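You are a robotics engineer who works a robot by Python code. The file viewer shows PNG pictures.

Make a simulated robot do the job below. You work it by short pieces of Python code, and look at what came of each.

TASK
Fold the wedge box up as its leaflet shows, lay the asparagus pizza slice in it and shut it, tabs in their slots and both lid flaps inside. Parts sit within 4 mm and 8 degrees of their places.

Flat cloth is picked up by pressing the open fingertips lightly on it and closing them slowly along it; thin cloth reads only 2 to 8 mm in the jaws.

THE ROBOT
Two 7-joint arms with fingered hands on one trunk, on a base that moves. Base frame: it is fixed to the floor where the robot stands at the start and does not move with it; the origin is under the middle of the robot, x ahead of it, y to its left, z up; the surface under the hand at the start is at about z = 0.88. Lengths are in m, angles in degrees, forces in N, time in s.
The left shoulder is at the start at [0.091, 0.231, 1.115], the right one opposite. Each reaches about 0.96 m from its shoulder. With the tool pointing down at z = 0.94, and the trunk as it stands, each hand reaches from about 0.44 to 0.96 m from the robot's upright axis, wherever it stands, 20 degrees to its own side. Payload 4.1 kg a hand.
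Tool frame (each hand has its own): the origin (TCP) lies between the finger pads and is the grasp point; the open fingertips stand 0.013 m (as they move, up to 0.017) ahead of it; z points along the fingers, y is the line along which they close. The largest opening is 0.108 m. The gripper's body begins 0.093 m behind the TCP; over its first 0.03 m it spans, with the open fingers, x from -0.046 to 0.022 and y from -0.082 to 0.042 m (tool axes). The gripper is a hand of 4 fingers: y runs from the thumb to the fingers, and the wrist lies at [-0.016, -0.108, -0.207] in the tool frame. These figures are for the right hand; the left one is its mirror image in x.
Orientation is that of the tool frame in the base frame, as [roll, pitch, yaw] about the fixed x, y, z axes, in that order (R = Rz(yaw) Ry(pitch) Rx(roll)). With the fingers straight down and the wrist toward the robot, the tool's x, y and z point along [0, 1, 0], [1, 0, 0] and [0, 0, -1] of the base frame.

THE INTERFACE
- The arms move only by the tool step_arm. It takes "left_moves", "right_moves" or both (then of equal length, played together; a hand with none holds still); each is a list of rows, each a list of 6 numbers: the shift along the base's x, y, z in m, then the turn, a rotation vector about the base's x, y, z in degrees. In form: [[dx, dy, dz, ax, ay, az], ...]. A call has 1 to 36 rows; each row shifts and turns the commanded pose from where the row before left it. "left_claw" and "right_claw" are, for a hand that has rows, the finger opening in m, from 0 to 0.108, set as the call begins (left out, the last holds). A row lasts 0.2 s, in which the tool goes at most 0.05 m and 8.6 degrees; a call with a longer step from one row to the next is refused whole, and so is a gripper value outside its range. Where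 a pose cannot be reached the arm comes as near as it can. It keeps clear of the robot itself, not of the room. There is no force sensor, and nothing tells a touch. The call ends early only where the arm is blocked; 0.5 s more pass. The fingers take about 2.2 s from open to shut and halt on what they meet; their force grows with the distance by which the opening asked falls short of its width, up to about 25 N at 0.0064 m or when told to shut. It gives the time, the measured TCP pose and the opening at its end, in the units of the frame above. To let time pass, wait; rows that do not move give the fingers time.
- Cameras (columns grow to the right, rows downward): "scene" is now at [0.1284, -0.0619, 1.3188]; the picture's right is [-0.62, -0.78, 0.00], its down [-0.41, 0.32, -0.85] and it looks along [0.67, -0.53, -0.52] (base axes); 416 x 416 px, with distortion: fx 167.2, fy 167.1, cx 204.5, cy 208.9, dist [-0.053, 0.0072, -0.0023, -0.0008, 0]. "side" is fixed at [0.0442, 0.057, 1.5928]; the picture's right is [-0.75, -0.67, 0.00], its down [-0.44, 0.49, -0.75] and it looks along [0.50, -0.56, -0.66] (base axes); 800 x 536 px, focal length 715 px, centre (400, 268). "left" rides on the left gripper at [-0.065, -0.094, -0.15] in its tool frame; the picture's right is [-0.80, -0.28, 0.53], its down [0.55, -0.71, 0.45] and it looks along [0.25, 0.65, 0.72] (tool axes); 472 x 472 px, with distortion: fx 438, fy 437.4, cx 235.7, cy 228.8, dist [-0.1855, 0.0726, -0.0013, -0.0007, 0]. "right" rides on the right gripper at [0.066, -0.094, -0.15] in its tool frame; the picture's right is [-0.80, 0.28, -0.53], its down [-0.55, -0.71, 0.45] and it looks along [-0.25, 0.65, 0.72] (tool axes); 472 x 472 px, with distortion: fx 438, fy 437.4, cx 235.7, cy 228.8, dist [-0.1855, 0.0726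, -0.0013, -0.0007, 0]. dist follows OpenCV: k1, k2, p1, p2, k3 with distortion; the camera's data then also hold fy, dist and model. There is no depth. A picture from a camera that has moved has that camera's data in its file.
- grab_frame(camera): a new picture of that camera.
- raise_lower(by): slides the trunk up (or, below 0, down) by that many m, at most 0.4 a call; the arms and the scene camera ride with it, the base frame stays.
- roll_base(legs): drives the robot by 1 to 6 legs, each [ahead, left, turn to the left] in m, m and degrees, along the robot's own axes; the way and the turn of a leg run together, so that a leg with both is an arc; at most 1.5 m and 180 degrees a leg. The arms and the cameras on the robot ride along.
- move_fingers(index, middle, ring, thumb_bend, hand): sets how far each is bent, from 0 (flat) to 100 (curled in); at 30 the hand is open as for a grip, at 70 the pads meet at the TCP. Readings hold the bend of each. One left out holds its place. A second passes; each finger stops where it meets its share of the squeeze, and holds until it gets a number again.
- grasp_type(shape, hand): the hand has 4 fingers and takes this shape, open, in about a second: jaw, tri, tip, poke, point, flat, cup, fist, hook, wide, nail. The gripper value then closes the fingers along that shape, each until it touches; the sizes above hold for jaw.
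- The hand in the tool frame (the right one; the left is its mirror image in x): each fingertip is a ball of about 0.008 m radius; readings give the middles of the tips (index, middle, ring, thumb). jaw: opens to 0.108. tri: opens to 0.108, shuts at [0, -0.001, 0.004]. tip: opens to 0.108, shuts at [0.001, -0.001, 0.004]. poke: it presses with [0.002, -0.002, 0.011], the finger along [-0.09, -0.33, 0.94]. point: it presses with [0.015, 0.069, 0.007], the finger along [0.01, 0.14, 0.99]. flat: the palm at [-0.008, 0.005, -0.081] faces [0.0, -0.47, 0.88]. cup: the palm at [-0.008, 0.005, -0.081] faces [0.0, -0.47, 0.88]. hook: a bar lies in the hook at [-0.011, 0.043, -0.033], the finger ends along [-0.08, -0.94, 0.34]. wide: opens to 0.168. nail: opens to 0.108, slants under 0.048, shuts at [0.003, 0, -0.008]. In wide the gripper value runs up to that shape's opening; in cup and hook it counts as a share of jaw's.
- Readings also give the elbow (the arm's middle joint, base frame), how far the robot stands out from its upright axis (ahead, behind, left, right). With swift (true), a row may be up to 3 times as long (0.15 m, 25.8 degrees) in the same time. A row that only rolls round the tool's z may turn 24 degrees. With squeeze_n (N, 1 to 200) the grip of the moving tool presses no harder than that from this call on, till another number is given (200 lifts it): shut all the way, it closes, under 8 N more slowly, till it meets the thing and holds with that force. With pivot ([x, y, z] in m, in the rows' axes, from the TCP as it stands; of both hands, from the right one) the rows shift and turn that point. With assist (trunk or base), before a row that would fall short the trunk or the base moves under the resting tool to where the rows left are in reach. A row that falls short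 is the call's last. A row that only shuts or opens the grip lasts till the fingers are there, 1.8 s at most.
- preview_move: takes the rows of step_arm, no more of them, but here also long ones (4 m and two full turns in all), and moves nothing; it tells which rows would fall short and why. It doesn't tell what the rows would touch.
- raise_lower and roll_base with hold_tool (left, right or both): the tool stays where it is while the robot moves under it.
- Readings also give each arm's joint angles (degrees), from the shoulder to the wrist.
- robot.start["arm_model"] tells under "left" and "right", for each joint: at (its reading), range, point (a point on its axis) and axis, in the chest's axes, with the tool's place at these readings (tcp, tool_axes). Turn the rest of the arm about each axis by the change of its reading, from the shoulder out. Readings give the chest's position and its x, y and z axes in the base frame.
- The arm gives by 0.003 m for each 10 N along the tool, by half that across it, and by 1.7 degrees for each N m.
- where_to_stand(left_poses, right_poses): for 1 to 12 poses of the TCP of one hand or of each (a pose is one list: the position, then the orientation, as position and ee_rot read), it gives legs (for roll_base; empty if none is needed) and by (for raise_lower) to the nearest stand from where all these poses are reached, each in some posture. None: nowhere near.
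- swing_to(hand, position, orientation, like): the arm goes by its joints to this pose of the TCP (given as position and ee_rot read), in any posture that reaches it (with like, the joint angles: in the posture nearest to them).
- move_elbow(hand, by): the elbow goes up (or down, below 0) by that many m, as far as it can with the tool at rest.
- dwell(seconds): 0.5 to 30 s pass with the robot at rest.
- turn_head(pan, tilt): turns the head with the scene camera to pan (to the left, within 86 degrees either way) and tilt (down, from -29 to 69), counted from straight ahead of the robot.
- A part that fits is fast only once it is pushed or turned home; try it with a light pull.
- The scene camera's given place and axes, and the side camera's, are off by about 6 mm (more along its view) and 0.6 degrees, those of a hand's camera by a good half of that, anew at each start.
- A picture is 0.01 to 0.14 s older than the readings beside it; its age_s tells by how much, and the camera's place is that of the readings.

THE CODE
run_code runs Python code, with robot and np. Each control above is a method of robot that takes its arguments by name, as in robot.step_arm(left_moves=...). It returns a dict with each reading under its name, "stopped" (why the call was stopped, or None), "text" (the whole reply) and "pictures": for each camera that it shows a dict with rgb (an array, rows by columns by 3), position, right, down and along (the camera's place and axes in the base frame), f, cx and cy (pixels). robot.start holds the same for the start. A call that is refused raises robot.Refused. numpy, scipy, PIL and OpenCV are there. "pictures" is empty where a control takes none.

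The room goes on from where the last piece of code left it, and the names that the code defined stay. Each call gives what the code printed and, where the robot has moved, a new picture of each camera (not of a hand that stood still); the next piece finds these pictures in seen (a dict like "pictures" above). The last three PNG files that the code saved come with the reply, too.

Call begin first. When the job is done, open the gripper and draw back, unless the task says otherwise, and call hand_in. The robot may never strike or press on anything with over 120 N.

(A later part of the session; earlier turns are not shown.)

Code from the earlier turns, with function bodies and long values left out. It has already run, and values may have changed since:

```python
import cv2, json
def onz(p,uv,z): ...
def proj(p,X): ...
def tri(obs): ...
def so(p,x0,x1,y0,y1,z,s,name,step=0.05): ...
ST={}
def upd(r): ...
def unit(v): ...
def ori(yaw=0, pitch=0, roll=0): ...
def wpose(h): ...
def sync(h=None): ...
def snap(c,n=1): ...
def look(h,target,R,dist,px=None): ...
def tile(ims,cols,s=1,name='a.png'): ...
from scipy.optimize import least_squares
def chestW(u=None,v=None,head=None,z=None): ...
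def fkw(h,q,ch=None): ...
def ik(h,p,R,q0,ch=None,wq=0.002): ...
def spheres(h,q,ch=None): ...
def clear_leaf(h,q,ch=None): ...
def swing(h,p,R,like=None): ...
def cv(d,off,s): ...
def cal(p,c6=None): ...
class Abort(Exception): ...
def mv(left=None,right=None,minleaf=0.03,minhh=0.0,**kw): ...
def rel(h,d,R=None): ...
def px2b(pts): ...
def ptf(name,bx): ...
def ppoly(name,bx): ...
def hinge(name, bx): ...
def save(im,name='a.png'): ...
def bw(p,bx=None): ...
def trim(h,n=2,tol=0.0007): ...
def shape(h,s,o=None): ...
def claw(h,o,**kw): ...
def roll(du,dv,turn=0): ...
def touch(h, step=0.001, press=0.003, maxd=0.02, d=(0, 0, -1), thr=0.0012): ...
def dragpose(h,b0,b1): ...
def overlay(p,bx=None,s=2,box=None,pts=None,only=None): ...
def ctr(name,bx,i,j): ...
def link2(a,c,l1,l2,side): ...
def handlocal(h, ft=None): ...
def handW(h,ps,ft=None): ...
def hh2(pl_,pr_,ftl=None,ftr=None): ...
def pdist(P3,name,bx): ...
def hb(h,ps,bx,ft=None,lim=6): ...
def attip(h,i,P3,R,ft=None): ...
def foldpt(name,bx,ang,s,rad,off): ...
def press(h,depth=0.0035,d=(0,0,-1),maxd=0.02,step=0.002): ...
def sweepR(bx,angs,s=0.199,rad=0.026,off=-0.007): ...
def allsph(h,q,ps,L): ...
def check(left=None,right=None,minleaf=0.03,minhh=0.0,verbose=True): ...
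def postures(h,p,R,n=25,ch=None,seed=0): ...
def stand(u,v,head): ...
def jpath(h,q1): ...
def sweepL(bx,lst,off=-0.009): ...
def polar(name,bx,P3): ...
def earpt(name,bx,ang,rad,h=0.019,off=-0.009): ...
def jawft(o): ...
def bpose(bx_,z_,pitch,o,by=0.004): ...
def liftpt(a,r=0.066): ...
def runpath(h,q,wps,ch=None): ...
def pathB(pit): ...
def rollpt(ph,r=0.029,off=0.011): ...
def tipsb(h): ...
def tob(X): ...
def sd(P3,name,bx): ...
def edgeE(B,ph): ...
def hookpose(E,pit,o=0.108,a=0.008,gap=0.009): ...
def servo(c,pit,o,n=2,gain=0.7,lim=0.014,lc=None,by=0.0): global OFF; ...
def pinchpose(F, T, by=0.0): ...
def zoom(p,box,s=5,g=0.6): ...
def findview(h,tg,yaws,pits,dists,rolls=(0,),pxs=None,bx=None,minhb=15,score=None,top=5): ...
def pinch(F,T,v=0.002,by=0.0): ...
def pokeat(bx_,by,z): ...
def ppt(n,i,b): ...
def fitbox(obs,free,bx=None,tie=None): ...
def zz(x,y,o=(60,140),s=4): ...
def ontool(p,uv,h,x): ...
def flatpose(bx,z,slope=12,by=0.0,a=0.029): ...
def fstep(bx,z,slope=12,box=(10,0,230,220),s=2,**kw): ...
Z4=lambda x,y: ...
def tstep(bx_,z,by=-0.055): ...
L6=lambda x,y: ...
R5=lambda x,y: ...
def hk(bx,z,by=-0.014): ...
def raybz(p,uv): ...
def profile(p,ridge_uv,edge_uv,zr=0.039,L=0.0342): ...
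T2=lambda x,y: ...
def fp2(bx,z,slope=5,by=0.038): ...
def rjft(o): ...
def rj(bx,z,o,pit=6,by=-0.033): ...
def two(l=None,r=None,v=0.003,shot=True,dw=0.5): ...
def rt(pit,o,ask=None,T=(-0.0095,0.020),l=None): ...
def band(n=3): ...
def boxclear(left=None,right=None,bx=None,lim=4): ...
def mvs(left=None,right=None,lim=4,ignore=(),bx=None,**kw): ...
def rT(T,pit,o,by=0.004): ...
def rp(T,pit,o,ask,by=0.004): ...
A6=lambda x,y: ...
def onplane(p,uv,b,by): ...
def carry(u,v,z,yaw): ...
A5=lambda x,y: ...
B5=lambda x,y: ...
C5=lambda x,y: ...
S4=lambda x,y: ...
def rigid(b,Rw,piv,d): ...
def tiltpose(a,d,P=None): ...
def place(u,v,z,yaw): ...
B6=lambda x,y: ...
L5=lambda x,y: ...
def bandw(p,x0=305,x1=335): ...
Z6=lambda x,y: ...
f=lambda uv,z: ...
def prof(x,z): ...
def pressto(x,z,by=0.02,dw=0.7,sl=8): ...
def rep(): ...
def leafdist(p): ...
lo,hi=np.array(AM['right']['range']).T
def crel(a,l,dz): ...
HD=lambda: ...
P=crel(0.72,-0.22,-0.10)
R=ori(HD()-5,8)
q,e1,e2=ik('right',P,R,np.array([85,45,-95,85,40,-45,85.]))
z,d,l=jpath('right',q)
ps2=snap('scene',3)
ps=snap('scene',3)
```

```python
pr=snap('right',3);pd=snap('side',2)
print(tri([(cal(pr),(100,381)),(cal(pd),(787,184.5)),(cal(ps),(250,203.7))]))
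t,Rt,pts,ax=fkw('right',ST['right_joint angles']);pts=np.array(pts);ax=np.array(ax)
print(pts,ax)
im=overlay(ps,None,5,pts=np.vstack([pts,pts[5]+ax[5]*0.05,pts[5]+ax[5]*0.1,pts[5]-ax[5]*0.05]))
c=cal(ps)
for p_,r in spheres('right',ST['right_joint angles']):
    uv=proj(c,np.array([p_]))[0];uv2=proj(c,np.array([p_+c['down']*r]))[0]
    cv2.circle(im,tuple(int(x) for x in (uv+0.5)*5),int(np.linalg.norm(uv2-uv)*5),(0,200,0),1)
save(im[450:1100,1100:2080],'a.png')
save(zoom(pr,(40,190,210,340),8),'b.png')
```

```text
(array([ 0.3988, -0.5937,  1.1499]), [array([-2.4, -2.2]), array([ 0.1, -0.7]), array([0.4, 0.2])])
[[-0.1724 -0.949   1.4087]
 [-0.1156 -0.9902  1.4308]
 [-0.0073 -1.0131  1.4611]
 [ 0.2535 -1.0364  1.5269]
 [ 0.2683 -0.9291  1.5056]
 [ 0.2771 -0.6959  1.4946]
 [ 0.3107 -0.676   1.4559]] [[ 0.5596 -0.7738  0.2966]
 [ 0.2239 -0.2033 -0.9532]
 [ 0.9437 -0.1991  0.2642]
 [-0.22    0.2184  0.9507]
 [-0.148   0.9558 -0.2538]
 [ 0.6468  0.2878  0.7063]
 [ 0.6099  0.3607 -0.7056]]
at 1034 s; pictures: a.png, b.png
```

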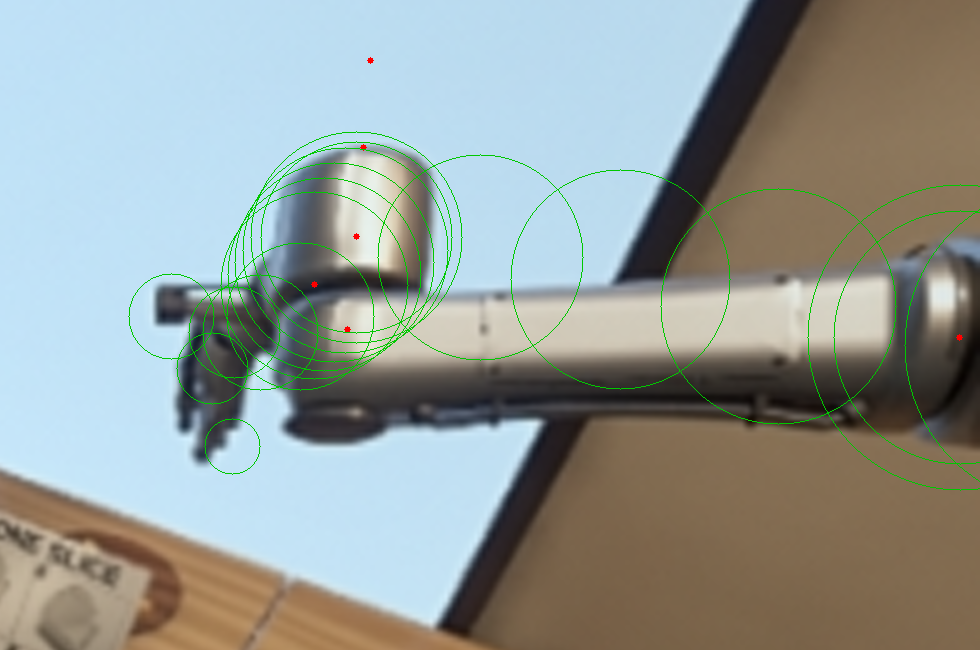

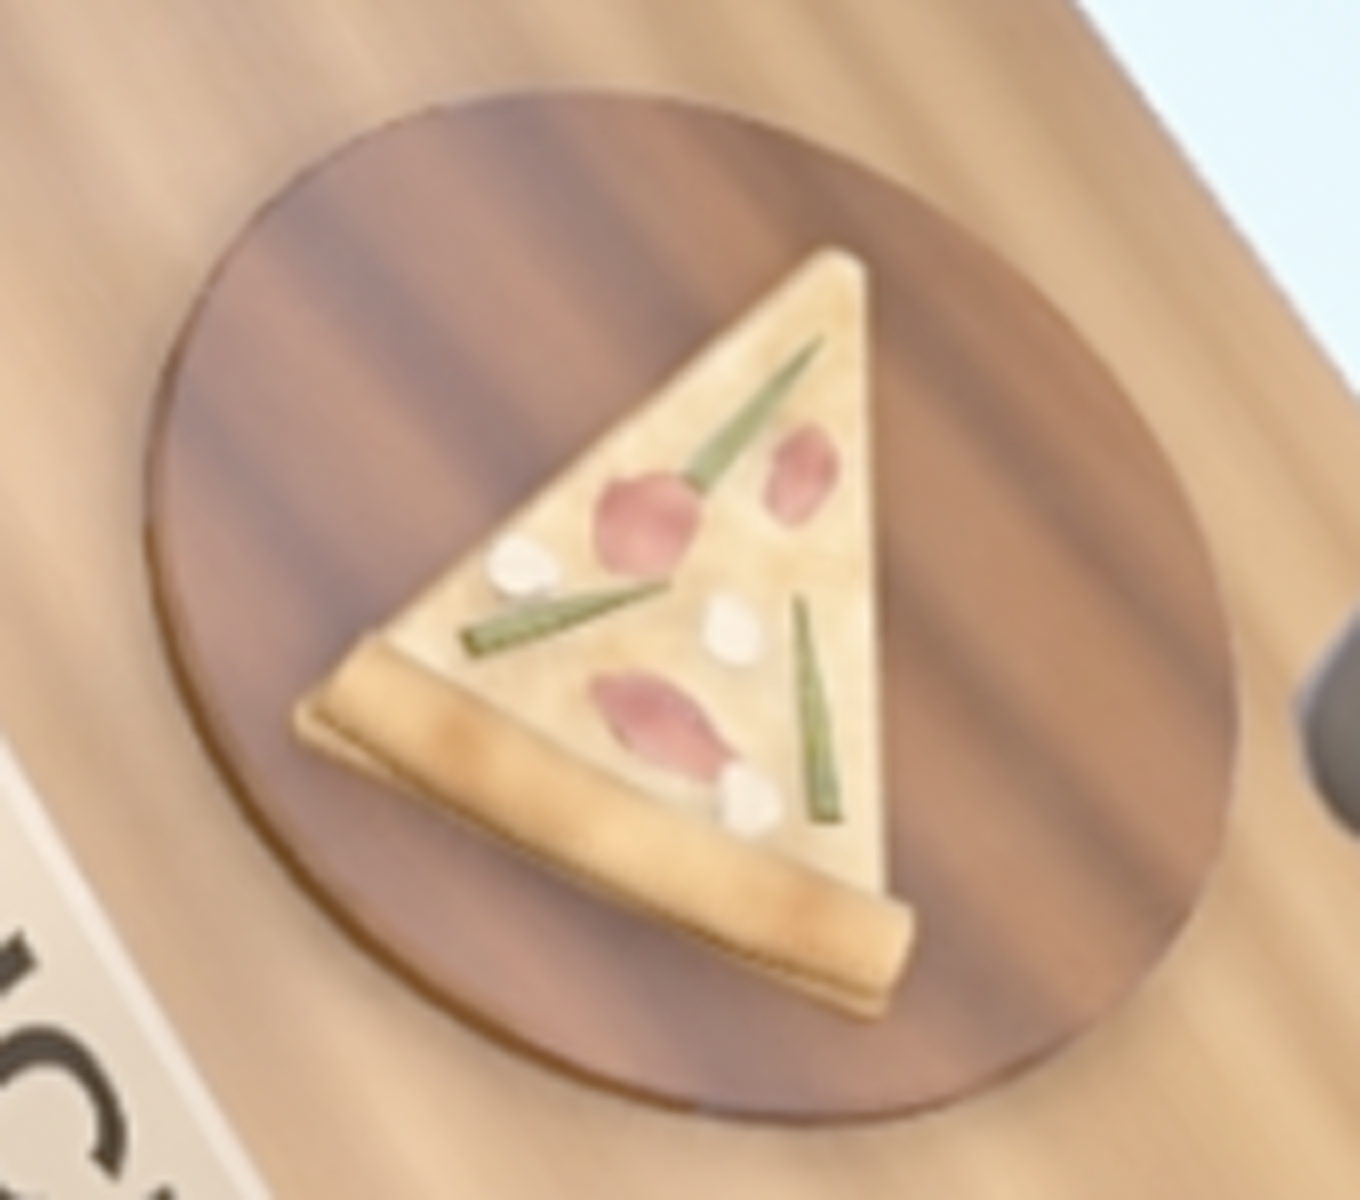

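```python
def leafdist(p):
    a=np.array([0.265,0.88]);x=np.array([p[0],p[2]]);b=np.array([0.405,1.152])
    t=np.clip((x-a)@(b-a)/((b-a)@(b-a)),0,1);d=np.linalg.norm(x-a-t*(b-a))
    dv=max(p[1]+0.170,-0.60-p[1],0)
    return np.hypot(d,dv)
def spheres(h,q,ch=None):
    t,Rt,pts,ax=fkw(h,q,ch);S=[];m=1 if h=='right' else -1
    F=pts[4]+ax[4]*((pts[5]-pts[4])@ax[4]);n=unit(pts[5]-F)
    for a,b,r in((pts[2],pts[3],0.06),(pts[3],pts[4],0.06),(pts[4],F,0.045),(F-n*0.015,pts[5]+n*0.015,0.048),(pts[5],pts[6],0.045)):
        for k in np.linspace(0,1,5): S.append((a+(b-a)*k,r))
    for l,r in(((-0.016,-0.07,-0.14),0.045),((-0.012,-0.02,-0.10),0.04),((-0.01,0.03,-0.07),0.035),((-0.01,0.06,-0.02),0.03),((-0.005,-0.055,-0.03),0.02),((0.066,-0.094,-0.15),0.025)):
        S.append((t+Rt@(np.array(l)*[m,1,1]),r))
    return S
zz_=lambda x,y:(40+x/8,190+y/8)
print('tip',tri([(cal(pr),zz_(847,252)),(cal(pd),(458.6,240))]))
print('cheese',tri([(cal(pr),zz_(732,630)),(cal(pd),(400+434/3.5,170+299/3.5))]))
print('ham',tri([(cal(pr),zz_(800,473)),(cal(pd),(400+340/3.5,170+269/3.5))]))
so(pr,0.54,0.82,-0.60,-0.32,0.897,3600,'a.png',0.02)
res=[]
for pit,rol in ((8,8),(3,8)):
  for u in (-0.22,-0.15):
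    for v in (-1.0,-0.85):
      for hd in (35,50):
       for zc in (1.25,1.41):
        ch=chestW(u,v,hd,zc)
        for q in postures('right',np.array([0.618,-0.495,0.905]),ori(35,pit,rol),n=4,ch=ch):
            res.append((round(float(clear_leaf('right',q,ch)),3),pit,u,v,hd,zc,round(np.minimum(q-lo,hi-q).min()),np.round(q).astype(int).tolist(),np.round(fkw('right',q,ch)[2][3],2).tolist()))
res.sort(key=lambda x:-x[0])
for r in res[:12]: print(r)
print()
for r in [r for r in res if r[7][4]>0][:12]: print(r)
```

```text
tip (array([ 0.7333, -0.3955,  0.9008]), [array([ 0., -0.]), array([0., 0.])])
cheese (array([ 0.6544, -0.4617,  0.9037]), [array([ 0.3, -0.3]), array([0.2, 0.4])])
ham (array([ 0.6898, -0.4374,  0.903 ]), [array([ 0.4, -0.3]), array([0.2, 0.5])])
(0.098, 3, -0.15, -0.85, 50, 1.25, 0, [95, 54, -147, 81, 10, -12, 152], [0.44, -0.82, 1.34])
(0.094, 3, -0.22, -0.85, 35, 1.25, 0, [85, 27, -139, 31, -11, 20, 172], [0.33, -0.82, 1.23])
(0.094, 3, -0.22, -0.85, 50, 1.25, 0, [88, 52, -143, 58, -13, 5, 172], [0.38, -0.81, 1.3])
(0.094, 3, -0.22, -0.85, 50, 1.41, 0, [57, 39, -97, 22, -47, 16, 172], [0.34, -0.81, 1.26])
(0.094, 3, -0.15, -0.85, 35, 1.41, 0, [72, 20, -138, 28, -12, 8, 172], [0.37, -0.82, 1.29])
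(0.094, 3, -0.15, -0.85, 50, 1.41, 0, [73, 44, -137, 56, -13, -9, 172], [0.44, -0.8, 1.35])
(0.093, 3, -0.15, -0.85, 35, 1.41, 0, [58, 18, -48, 19, -117, 27, -172], [0.35, -0.83, 1.24])
(0.093, 3, -0.15, -0.85, 35, 1.41, 0, [64, 20, -98, 19, -68, 19, -172], [0.36, -0.83, 1.26])
(0.092, 3, -0.22, -0.85, 50, 1.25, 18, [57, 54, -57, 50, -109, 40, -154], [0.38, -0.88, 1.17])
(0.092, 3, -0.22, -0.85, 50, 1.25, 19, [76, 57, -106, 50, -73, 22, -153], [0.39, -0.85, 1.25])
(0.092, 3, -0.15, -1.0, 50, 1.25, 24, [67, 34, -54, 33, -121, 44, -148], [0.4, -0.89, 1.17])
(0.092, 3, -0.15, -1.0, 50, 1.25, 26, [79, 36, -106, 31, -75, 29, -146], [0.4, -0.87, 1.22])

(0.098, 3, -0.15, -0.85, 50, 1.25, 0, [95, 54, -147, 81, 10, -12, 152], [0.44, -0.82, 1.34])
(0.091, 8, -0.15, -1.0, 50, 1.25, 0, [92, 33, -147, 59, 39, -11, 136], [0.39, -0.85, 1.29])
(0.086, 8, -0.15, -0.85, 35, 1.25, 0, [96, 31, -147, 66, 1, -8, 166], [0.4, -0.83, 1.31])
(0.078, 8, -0.15, -1.0, 50, 1.25, 49, [74, 41, -98, 61, 46, -34, 89], [0.42, -0.91, 1.2])
(0.078, 3, -0.15, -0.85, 50, 1.25, 56, [66, 63, -91, 88, 41, -38, 89], [0.47, -0.91, 1.23])
(0.073, 3, -0.15, -1.0, 50, 1.25, 36, [81, 38, -111, 58, 65, -29, 83], [0.41, -0.89, 1.24])
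(0.073, 3, -0.15, -0.85, 35, 1.25, 45, [79, 39, -102, 72, 51, -33, 83], [0.43, -0.89, 1.23])
(0.071, 8, -0.22, -0.85, 50, 1.25, 61, [63, 60, -86, 75, 41, -31, 81], [0.39, -0.9, 1.2])
(0.067, 3, -0.22, -0.85, 50, 1.25, 47, [72, 59, -100, 73, 55, -28, 78], [0.39, -0.87, 1.24])
(0.06, 8, -0.22, -0.85, 35, 1.25, 45, [77, 35, -102, 56, 57, -24, 73], [0.35, -0.87, 1.21])
(0.059, 3, -0.15, -0.85, 35, 1.41, 42, [63, 24, -95, 44, 47, -23, 74], [0.37, -0.85, 1.26])
(0.044, 8, -0.22, -1.0, 50, 1.25, 32, [78, 30, -111, 34, 85, -22, 59], [0.32, -0.85, 1.2])
at 1034 s; pictures: a.png
```

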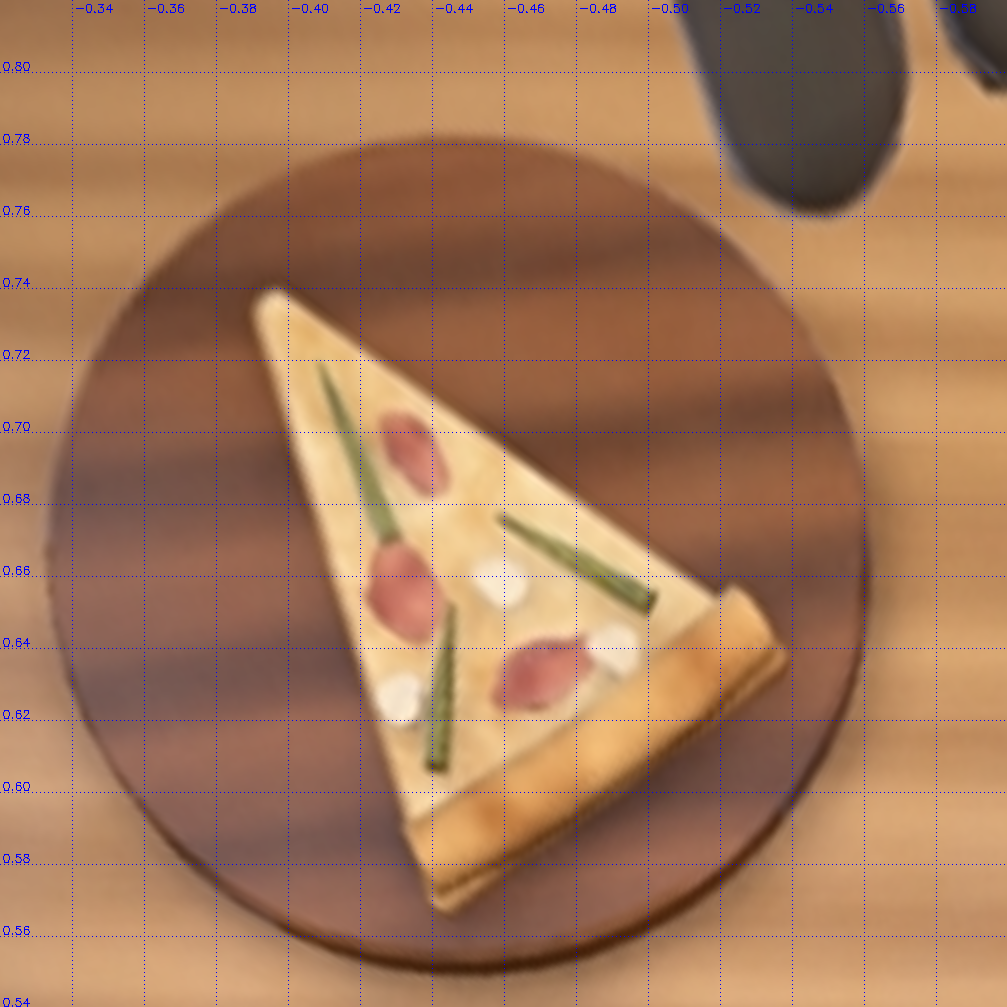

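```python
def allsph(h,q,ps,L):
    S=L.copy();S[:,:3]=ps[0]+ps[1].apply(S[:,:3]);A=np.array([np.r_[p,r] for p,r in spheres(h,q)[:25]]);return np.vstack([S,A])
stand(-0.16,-0.92,48)
print(ST['stopped'])
mv(right=(np.array([0.63,-0.58,1.22]),ori(35,8,8)),minleaf=0.06)
q=np.array(ST['right_joint angles']);c,A=chestW()
print([round(clear_leaf('right',q,(c-[0,0,d],A)),3) for d in (0,0.05,0.1,0.15)])
```

```text
chest [-0.1633 -0.9164  1.408 ] head 48.2
None
right at [ 0.6335 -0.5808  1.2198] err mm [ 3.5 -0.8 -0.2] deg [-0.1  0.   0.1] bend [63.0, 63.0, 63.0, 61.0] elb [ 0.45 -1.02  1.47] q [ 80  72 -90  96  51 -44  80]
[np.float64(0.186), np.float64(0.16), np.float64(0.126), np.float64(0.098)]
at 1038 s; pictures: scene, right, left, side
```

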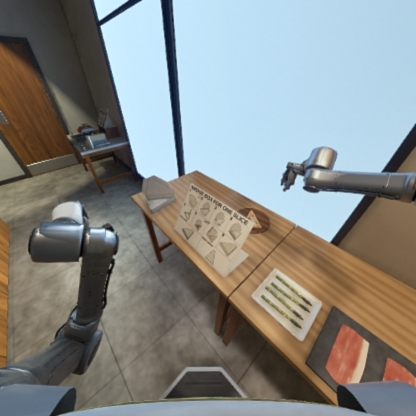

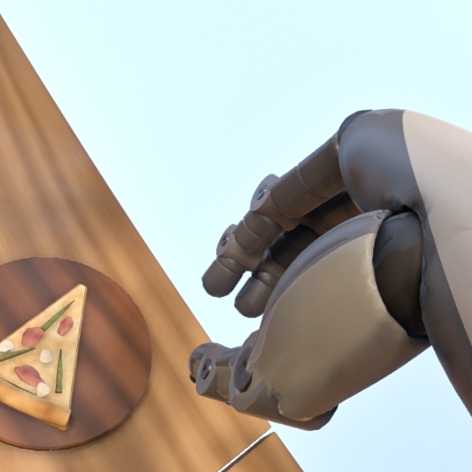

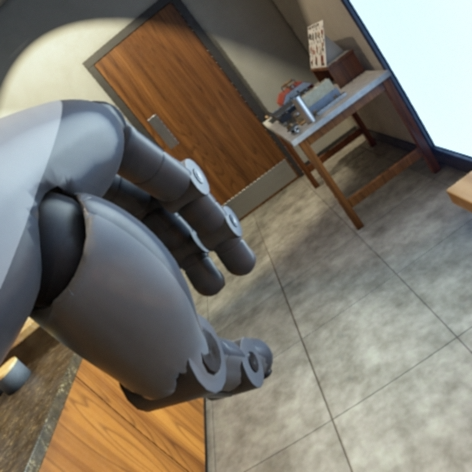

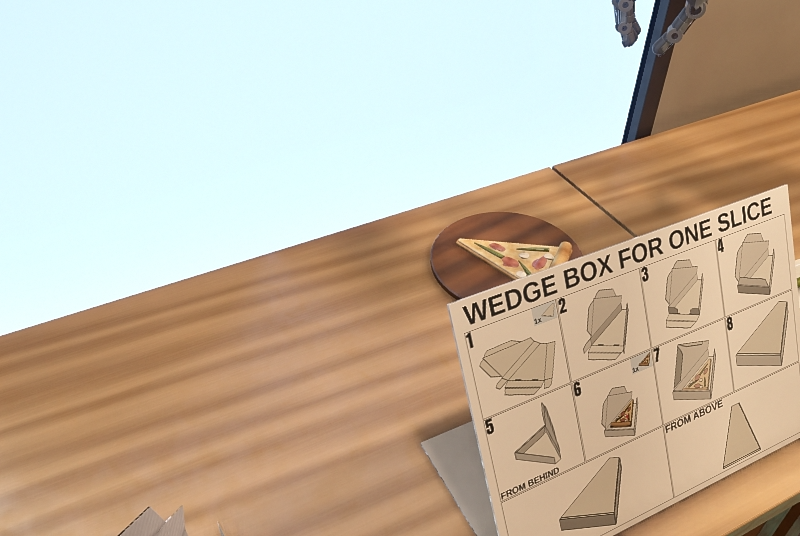

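```python
upd(robot.raise_lower(by=-0.15));sync()
claw('right',0.06)
mv(right=(np.array([0.64,-0.56,1.0]),ori(35,8,8)),minleaf=0.05);print(clear_leaf('right',ST['right_joint angles']))
p1=snap('right',3)
mv(right=(np.array([0.635,-0.53,0.945]),ori(35,8,8)),minleaf=0.05);print(clear_leaf('right',ST['right_joint angles']))
p2=snap('right',3)
tile([overlay(p1,None,1.5),overlay(p2,None,1.5)],2,1,'a.png')
```

```text
right at [ 0.6397 -0.561   0.9988] err mm [-0.3 -1.  -1.2] deg [-0.1 -0.  -0. ] bend [48.0, 48.0, 48.0, 49.0] elb [ 0.45 -0.99  1.28] q [ 74  65 -91  89  44 -39  84]
0.08721174196330564
right at [ 0.6368 -0.5315  0.9443] err mm [ 1.8 -1.5 -0.7] deg [-0.1 -0.1 -0. ] bend [48.0, 48.0, 48.0, 49.0] elb [ 0.45 -0.96  1.24] q [ 70  58 -91  81  39 -37  87]
0.08601064185557296
at 1045 s; pictures: scene, right, left, side, a.png
```

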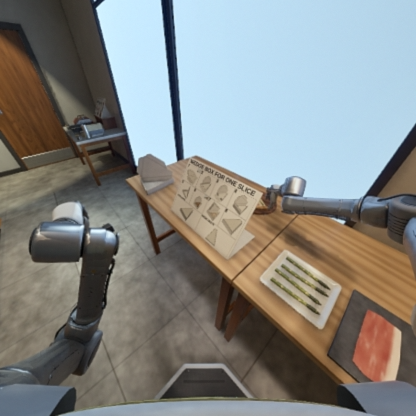

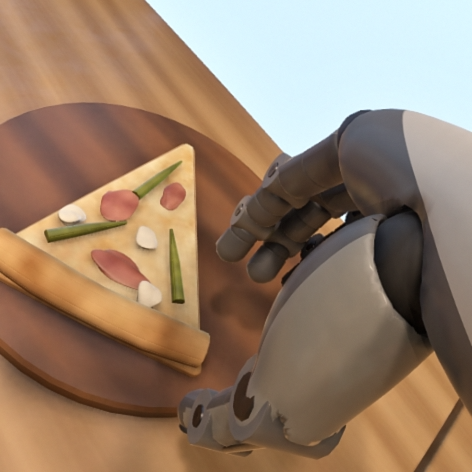

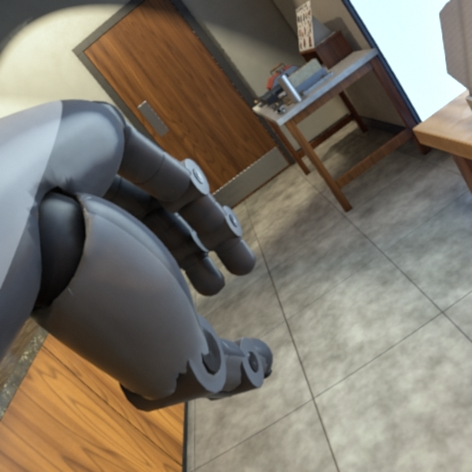

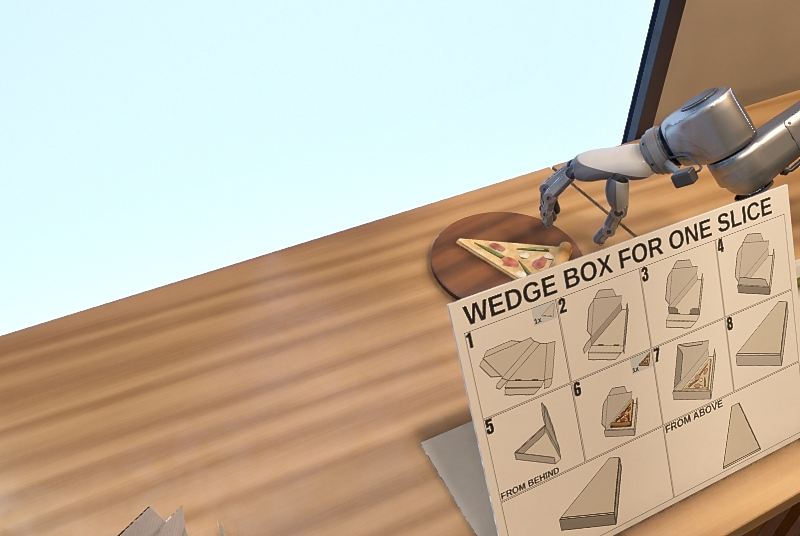

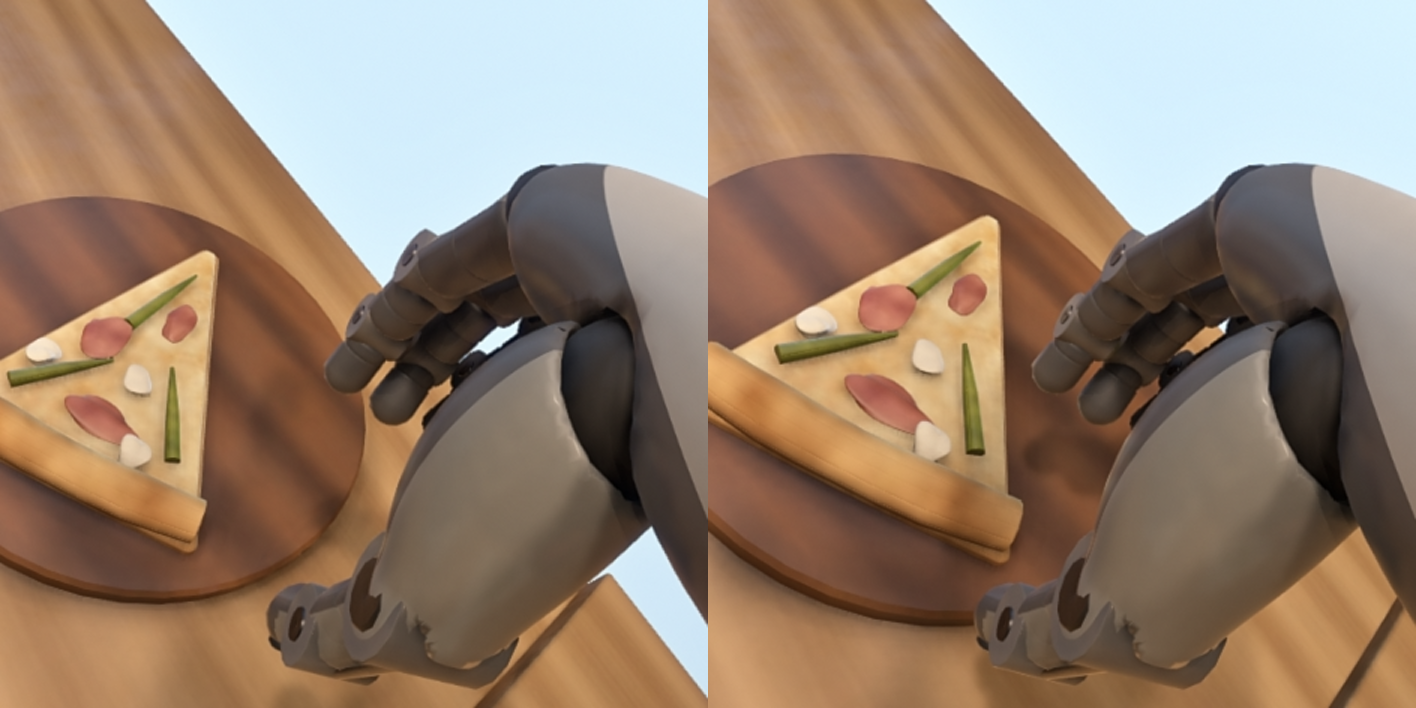

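```python
mv(right=(np.array([0.615,-0.49,0.945]),ori(35,8,8)),minleaf=0.045);print(clear_leaf('right',ST['right_joint angles']))
p3=snap('right',3);pd=snap('side',4)
tile([zoom(p2,(0,120,240,420),3),zoom(p3,(0,120,240,420),3)],2,1,'a.png')
save(zoom(pd,(420,195,600,305),8),'b.png')
```

```text
right at [ 0.6153 -0.4907  0.943 ] err mm [ 0.3 -0.7 -2. ] deg [-0.1 -0.1 -0. ] bend [48.0, 48.0, 48.0, 49.0] elb [ 0.44 -0.92  1.23] q [ 72  53 -91  78  40 -40  88]
0.05242598915975104
at 1046 s; pictures: scene, right, side, a.png, b.png
```

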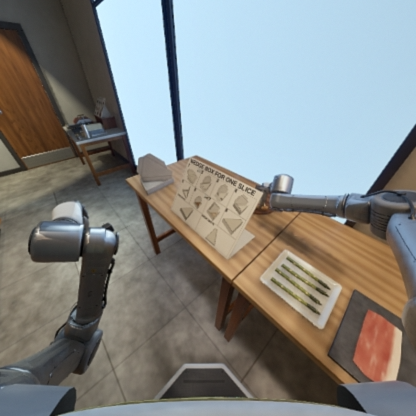

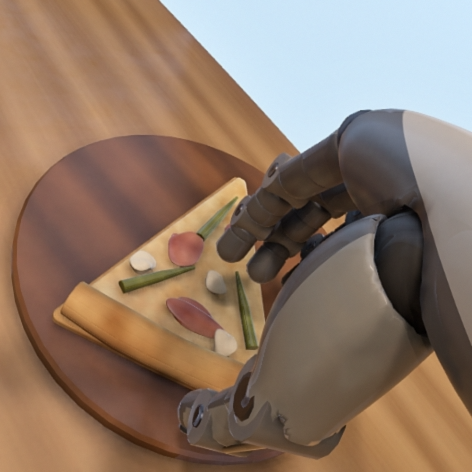

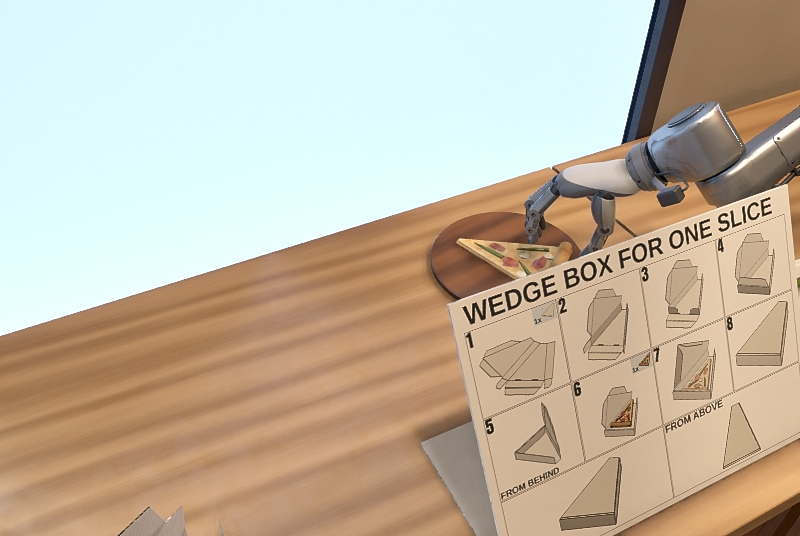

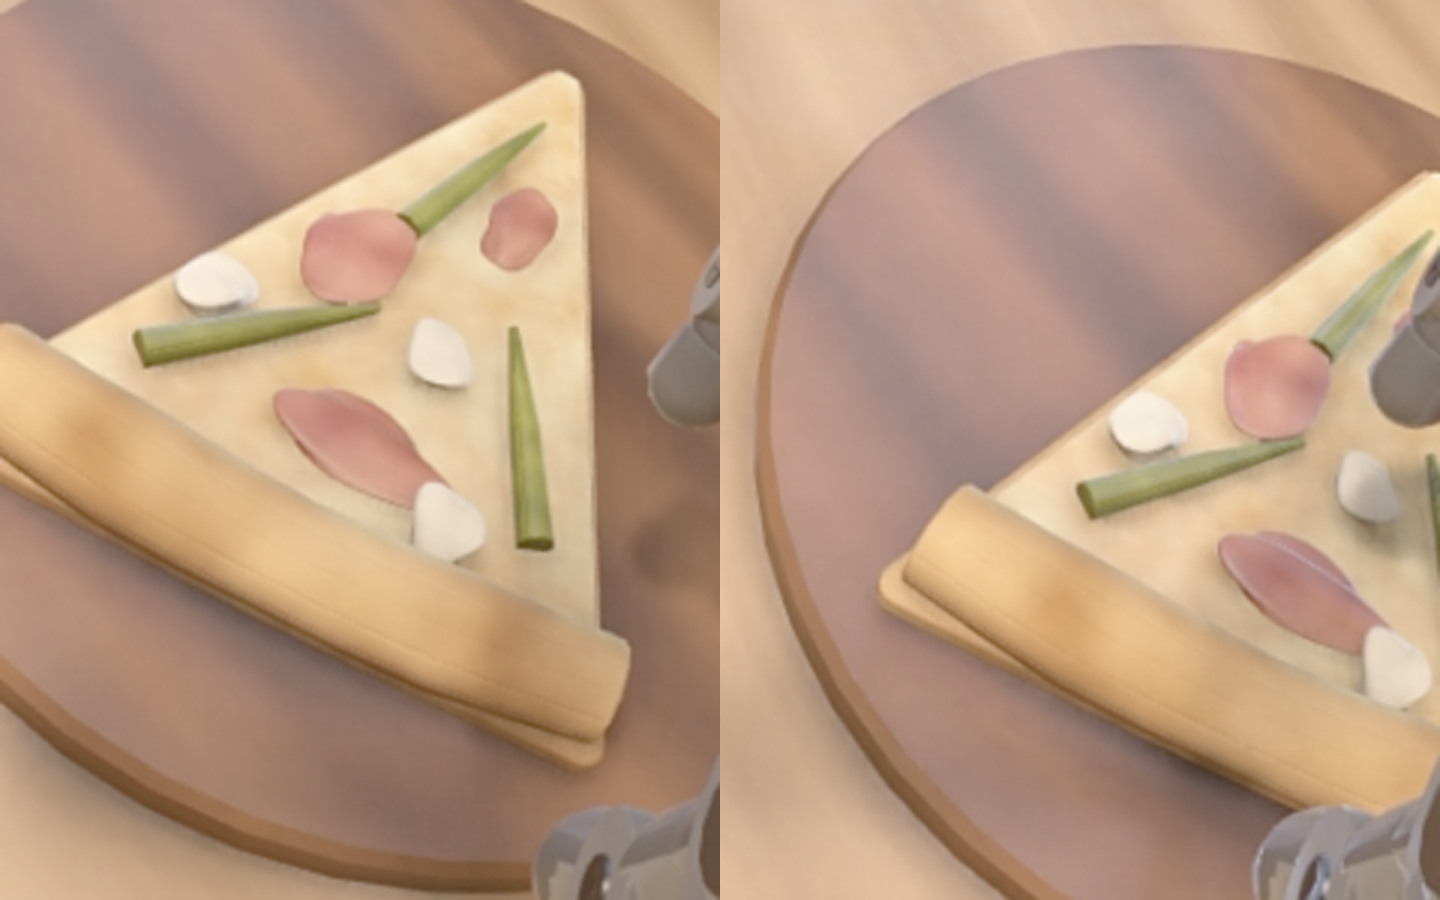

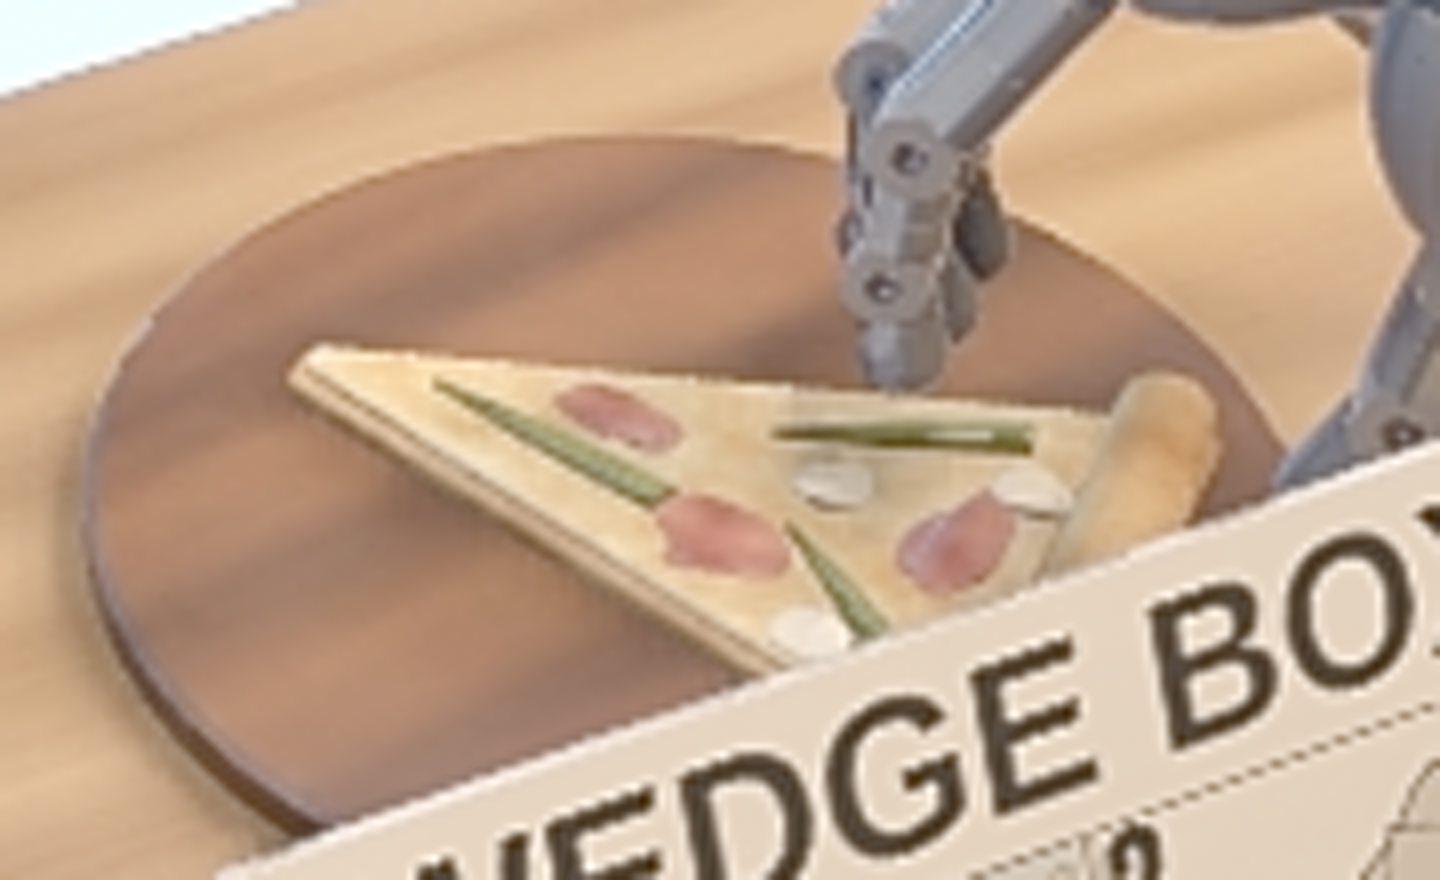

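```python
c1,c2,c3,cd,c0=cal(p1),cal(p2),cal(p3),cal(pd),cal(pr)
a1=lambda x,y:zz(x,y,(0,0),1.5);a2=lambda x,y:zz(x,y,(0,120),3);a3=lambda x,y:zz(x-720,y,(0,120),3);ad=lambda x,y:zz(x,y,(420,195),8);a0=lambda x,y:zz(x,y,(40,190),8)
for n,o in dict(A=[(c1,a1(196,276)),(c2,a2(545,124)),(c3,a3(1431,232)),(cd,ad(433,383)),(c0,a0(824,335))],
  B=[(c1,a1(113,359)),(c2,a2(380,307)),(c3,a3(1305,441)),(cd,ad(789,524)),(c0,a0(670,582))],
  C=[(c1,a1(172,367)),(c2,a2(514,327)),(c3,a3(1431,456)),(cd,ad(773,433)),(c0,a0(799,595))],
  D=[(c2,a2(8,324)),(c3,a3(970,485)),(c0,a0(368,637))],E=[(c1,a1(205,500)),(c2,a2(627,643)),(c0,a0(912,912))]).items():
    print(n,tri(o)); print('   hand only',tri([x for x in o if x[0] is not cd])[0])
# board top outline
obs=[(c3,a3(*x)) for x in((1150,44),(1000,68),(880,135),(800,240),(768,420),(800,600),(900,768),(1330,100))]+[(c2,a2(*x)) for x in((520,2),(640,55),(100,735),(280,828),(480,862))]+[(c0,a0(*x)) for x in((570,90),(900,178),(1150,390),(1238,700),(1160,985),(290,185))]
def f(x): return [1000*(np.linalg.norm(onz(c,uv,x[2])[0][:2]-x[:2])-x[3]) for c,uv in obs]
s=least_squares(f,[0.66,-0.445,0.89,0.11]);print(s.x,np.round(s.fun,1))
```

```text
A (array([ 0.7149, -0.4114,  0.9029]), [array([ 0.3, -1.2]), array([-0.4,  1.8]), array([-1. , -1.2]), array([0.3, 0.4]), array([0.8, 0. ])])
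   hand only [ 0.7135 -0.4123  0.9041]
B (array([ 0.6491, -0.448 ,  0.9037]), [array([ 0.3, -1. ]), array([-0.5,  1.9]), array([-1.4, -1.8]), array([0.4, 0.6]), array([ 1.1, -0.1])])
   hand only [ 0.6484 -0.4484  0.9042]
C (array([ 0.6728, -0.4604,  0.9036]), [array([ 0.2, -0.9]), array([-0.4,  2.2]), array([-1.5, -1.9]), array([0.3, 0.4]), array([ 0.9, -0. ])])
   hand only [ 0.671  -0.4614  0.9056]
D (array([ 0.5835, -0.4373,  0.9099]), [array([0.1, 2.7]), array([-3. , -1.4]), array([ 0.9, -0.4])])
   hand only [ 0.5835 -0.4373  0.9099]
E (array([ 0.6493, -0.5257,  0.9089]), [array([ 0.1, -0.7]), array([-1.2,  1.8]), array([ 0.4, -0.3])])
   hand only [ 0.6493 -0.5257  0.9089]
[ 0.6753 -0.4455  0.8899  0.1147] [ -0.1   0.3   0.8   0.8   0.1   1.6   2.1 -11.6   2.3   5.6  -1.6  -1.6  -2.3  -0.5  -0.3   3.5  -2.6   2.1   1.3]
at 1046 s; pictures: none, as the robot has not moved
```

```python
mv(right=(np.array([0.635,-0.53,0.96]),ori(35,8,8)),minleaf=0.04)
def onleaf(c,uv):
    a=np.array([0.265,0,0.88]);n=unit(np.array([-0.272,0,0.137]));P=onz(c,uv,0.9)[0];d=P-c['position'];return c['position']+d*((a-c['position'])@n)/(d@n)
t7=onleaf(cd,(692,368));t6=onleaf(cd,(620,410));print(t6,t7)
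ps_=look('left',t7,ori(10,30),0.27,(330,230));print(ps_[0])
mv(left=[(np.array([0.05,-0.33,1.08]),ori(45,30)),ps_],minleaf=0.03)
pl=snap('left',6);save(zoom(pl,(200,90,472,380),4.5),'a.png')
```

```text
right at [ 0.6367 -0.5306  0.9573] err mm [ 1.7 -0.6 -2.7] deg [ 0.3  0.2 -0. ] bend [48.0, 48.0, 48.0, 49.0] elb [ 0.45 -0.96  1.25] q [ 72  59 -92  82  41 -37  87]
[ 0.3221 -0.3404  0.9934] [ 0.3266 -0.4406  1.0022]
[ 0.2314 -0.4115  1.0328]
left at [ 0.2322 -0.4124  1.0317] err mm [ 0.8 -0.9 -1.1] deg [-0.2  0.3 -0.3] bend [59.0, 59.0, 59.0, 58.0] elb [-0.21 -0.52  0.93] q [ 26  13 -21 122  24 -70   6]
at 1051 s; pictures: scene, right, left, side, a.png
```

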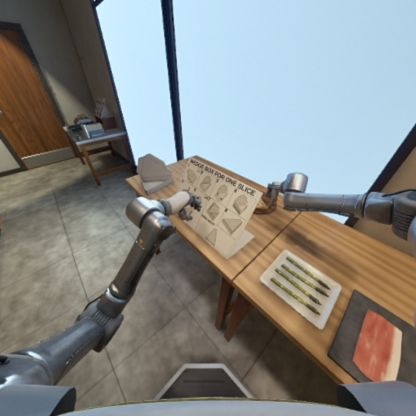

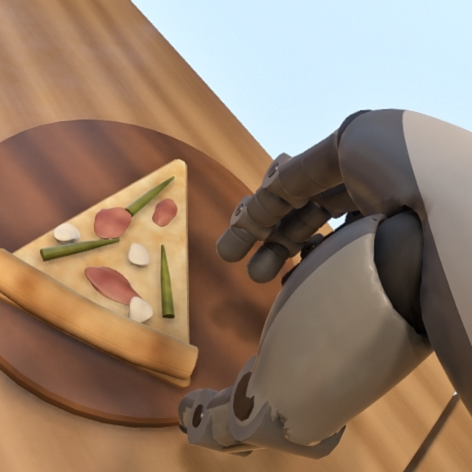

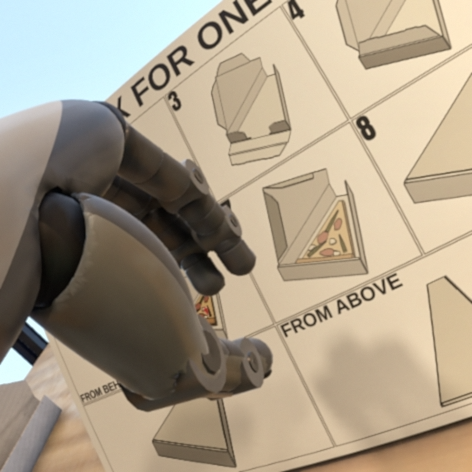

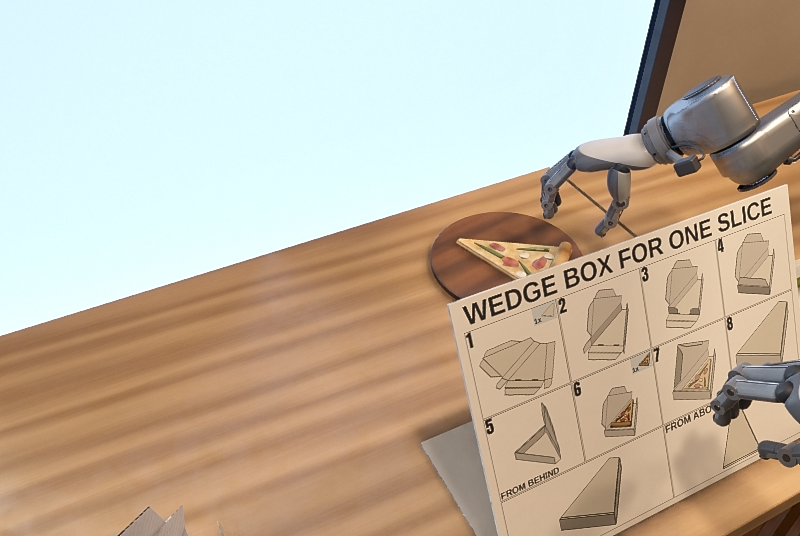

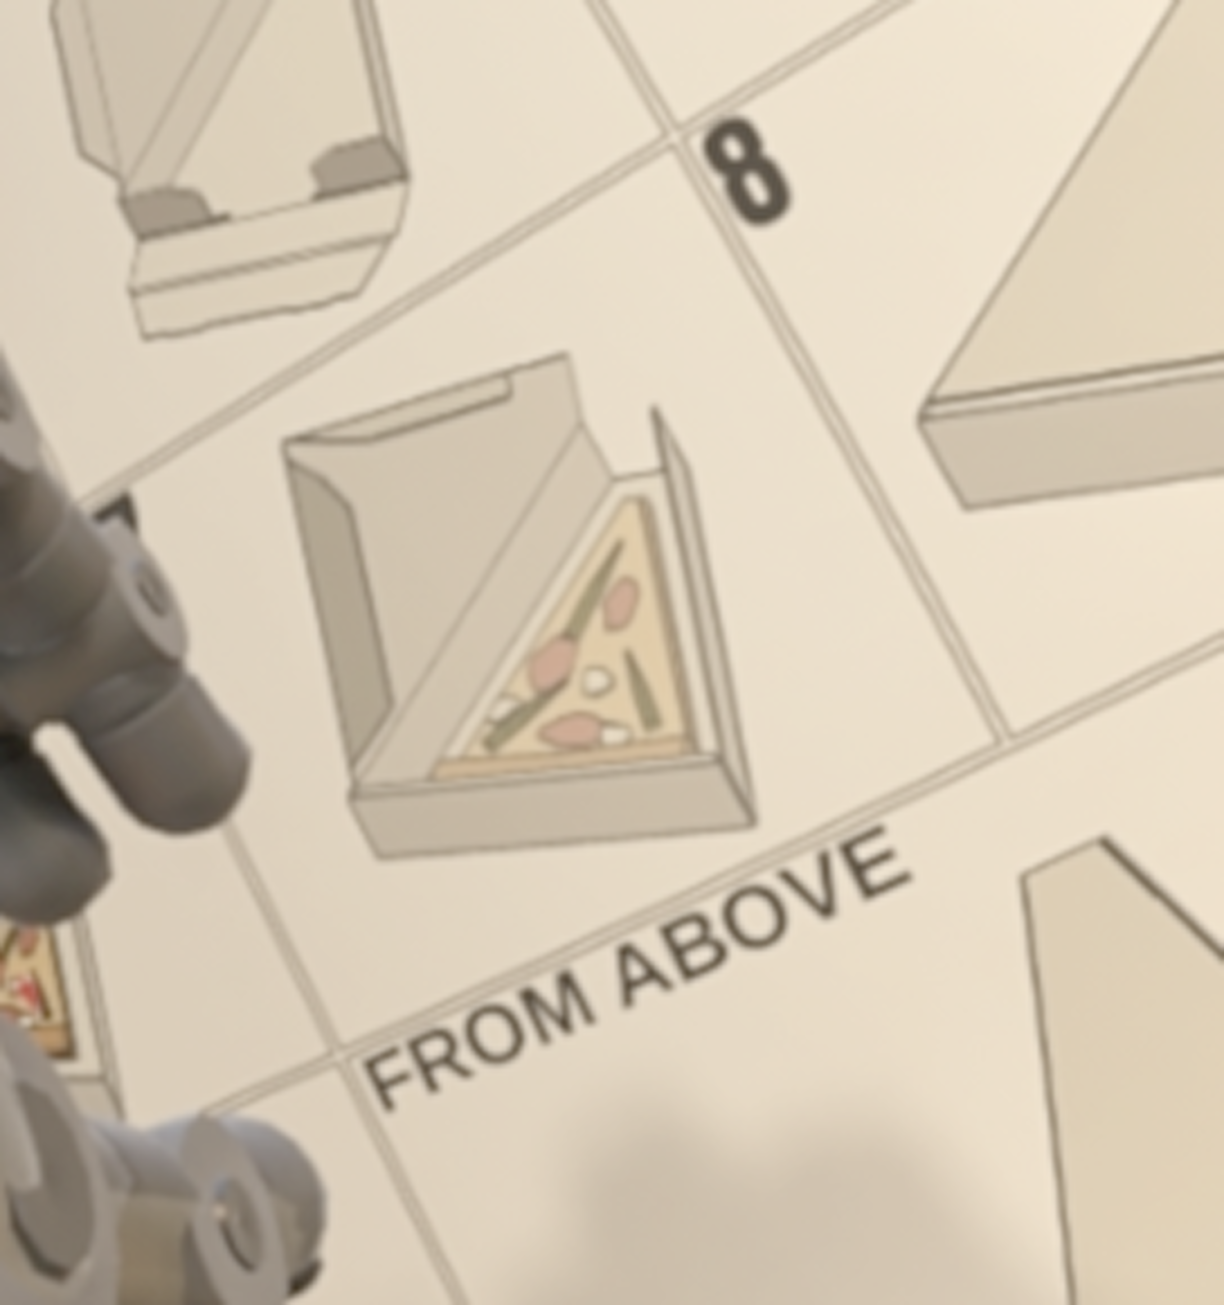

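```python
mv(left=[(np.array([0.05,-0.36,1.08]),ori(45,30)),(crel(0.53,0.36,-0.10),ori(HD()+30,30))],minleaf=0.03)
B0=dict(u=0,v=0,yaw=0,z=0,R=90,L=90,lid=0,B=90,s=90,I=90,fS=90,fB=90)
Lp=ppoly('L',B0);Rp=ppoly('R',B0);lidp=ppoly('lid',B0);Bp=ppoly('B',B0)
print(Lp,Rp,lidp)
X=np.array([Bp[0],Bp[1],Bp[3],Bp[2],Lp[0],Rp[0],Rp[1],lidp[1],lidp[2]])
U=np.array([(380,857),(755,825),(350,798),(718,762),(614,478),(688,470),(655,405),(567,353),(283,442)],float)
def und(uv):
    uv=np.array([zz(x,y,(200,90),4.5) for x,y in uv],float)
    return cv2.undistortPoints(uv[:,None,:],np.array([[438,0,235.7],[0,437.4,228.8],[0,0,1]]),np.array([-0.1855,0.0726,-0.0013,-0.0007,0]))[:,0]*438*4.5
Uu=und(U)
def pj(m,X): M=np.r_[m,1].reshape(3,4);h=np.c_[X,np.ones(len(X))]@M.T;return h[:,:2]/h[:,2:]
A0=np.linalg.lstsq(np.c_[X,np.ones(len(X))],Uu,rcond=None)[0].T
s=least_squares(lambda m:np.r_[(pj(m,X)-Uu).ravel(),m[8:]*3],np.r_[A0.ravel(),0,0,0]);print(np.round(s.fun,1),s.x[8:])
for n,uv,z in(('A',(621,540),0.014),('B',(566,681),0.014),('C',(629,651),0.014),('tip',(634,496),0.010),('tipL',(582,427),0.035)):
    print(n,least_squares(lambda x:(pj(s.x,np.array([[x[0],x[1],z]]))-und([uv])).ravel(),[0.1,0]).x)
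# slice frame from the real slice
SA=np.array([0.7145,-0.4116]);SB=np.array([0.649,-0.448]);SC=np.array([0.6724,-0.4606])
for c,f,pts_ in((c2,a2,[(558,72),(578,84),(602,760),(585,769)]),(c3,a3,[(1425,172),(880,585)]),(c0,a0,[(832,246),(864,262),(296,712),(885,1005)])):
    print([np.round(onz(c,f(*x),0.8995)[0][:2],4).tolist() for x in pts_])
```

```text
left at [-0.0766 -0.2825  1.1559] err mm [-0.3 -0.3 -0.5] deg [ 0.  -0.4 -0.2] bend [59.0, 59.0, 59.0, 58.0] elb [-0.19 -0.5   0.95] q [  30   13   -2  142  -25 -112   18]
[[0.2033 0.0187 0.    ]
 [0.2034 0.0187 0.0352]
 [0.0003 0.0868 0.0352]
 [0.0014 0.0865 0.0004]] [[ 0.2033 -0.0186  0.    ]
 [ 0.2046 -0.0182  0.0337]
 [ 0.0029 -0.0865  0.0355]
 [ 0.0021 -0.0868  0.001 ]] [[0.2034 0.0187 0.0352]
 [0.214  0.0151 0.0616]
 [0.0585 0.0673 0.1913]
 [0.0054 0.0851 0.0354]]
[ 1.2  1.2 -2.2  0.5  0.4 -0.4  0.9 -0.1 -4.5 -1.2  2.8 -4.5  3.6  2.6 -1.9  3.3 -0.3 -1.5 -0.   1.2  0.6] [-0.0044  0.3906  0.209 ]
A [ 0.1524 -0.0024]
B [0.0766 0.0081]
C [ 0.0894 -0.0184]
tip [ 0.1804 -0.0013]
tipL [0.1987 0.0157]
[[0.7347, -0.3916], [0.7378, -0.3964], [0.6399, -0.5385], [0.6363, -0.5384]]
[[0.731, -0.3937], [0.5682, -0.4444]]
[[0.7316, -0.3915], [0.7365, -0.3973], [0.5678, -0.4418], [0.6386, -0.5372]]
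at 1054 s; pictures: scene, left, side
```

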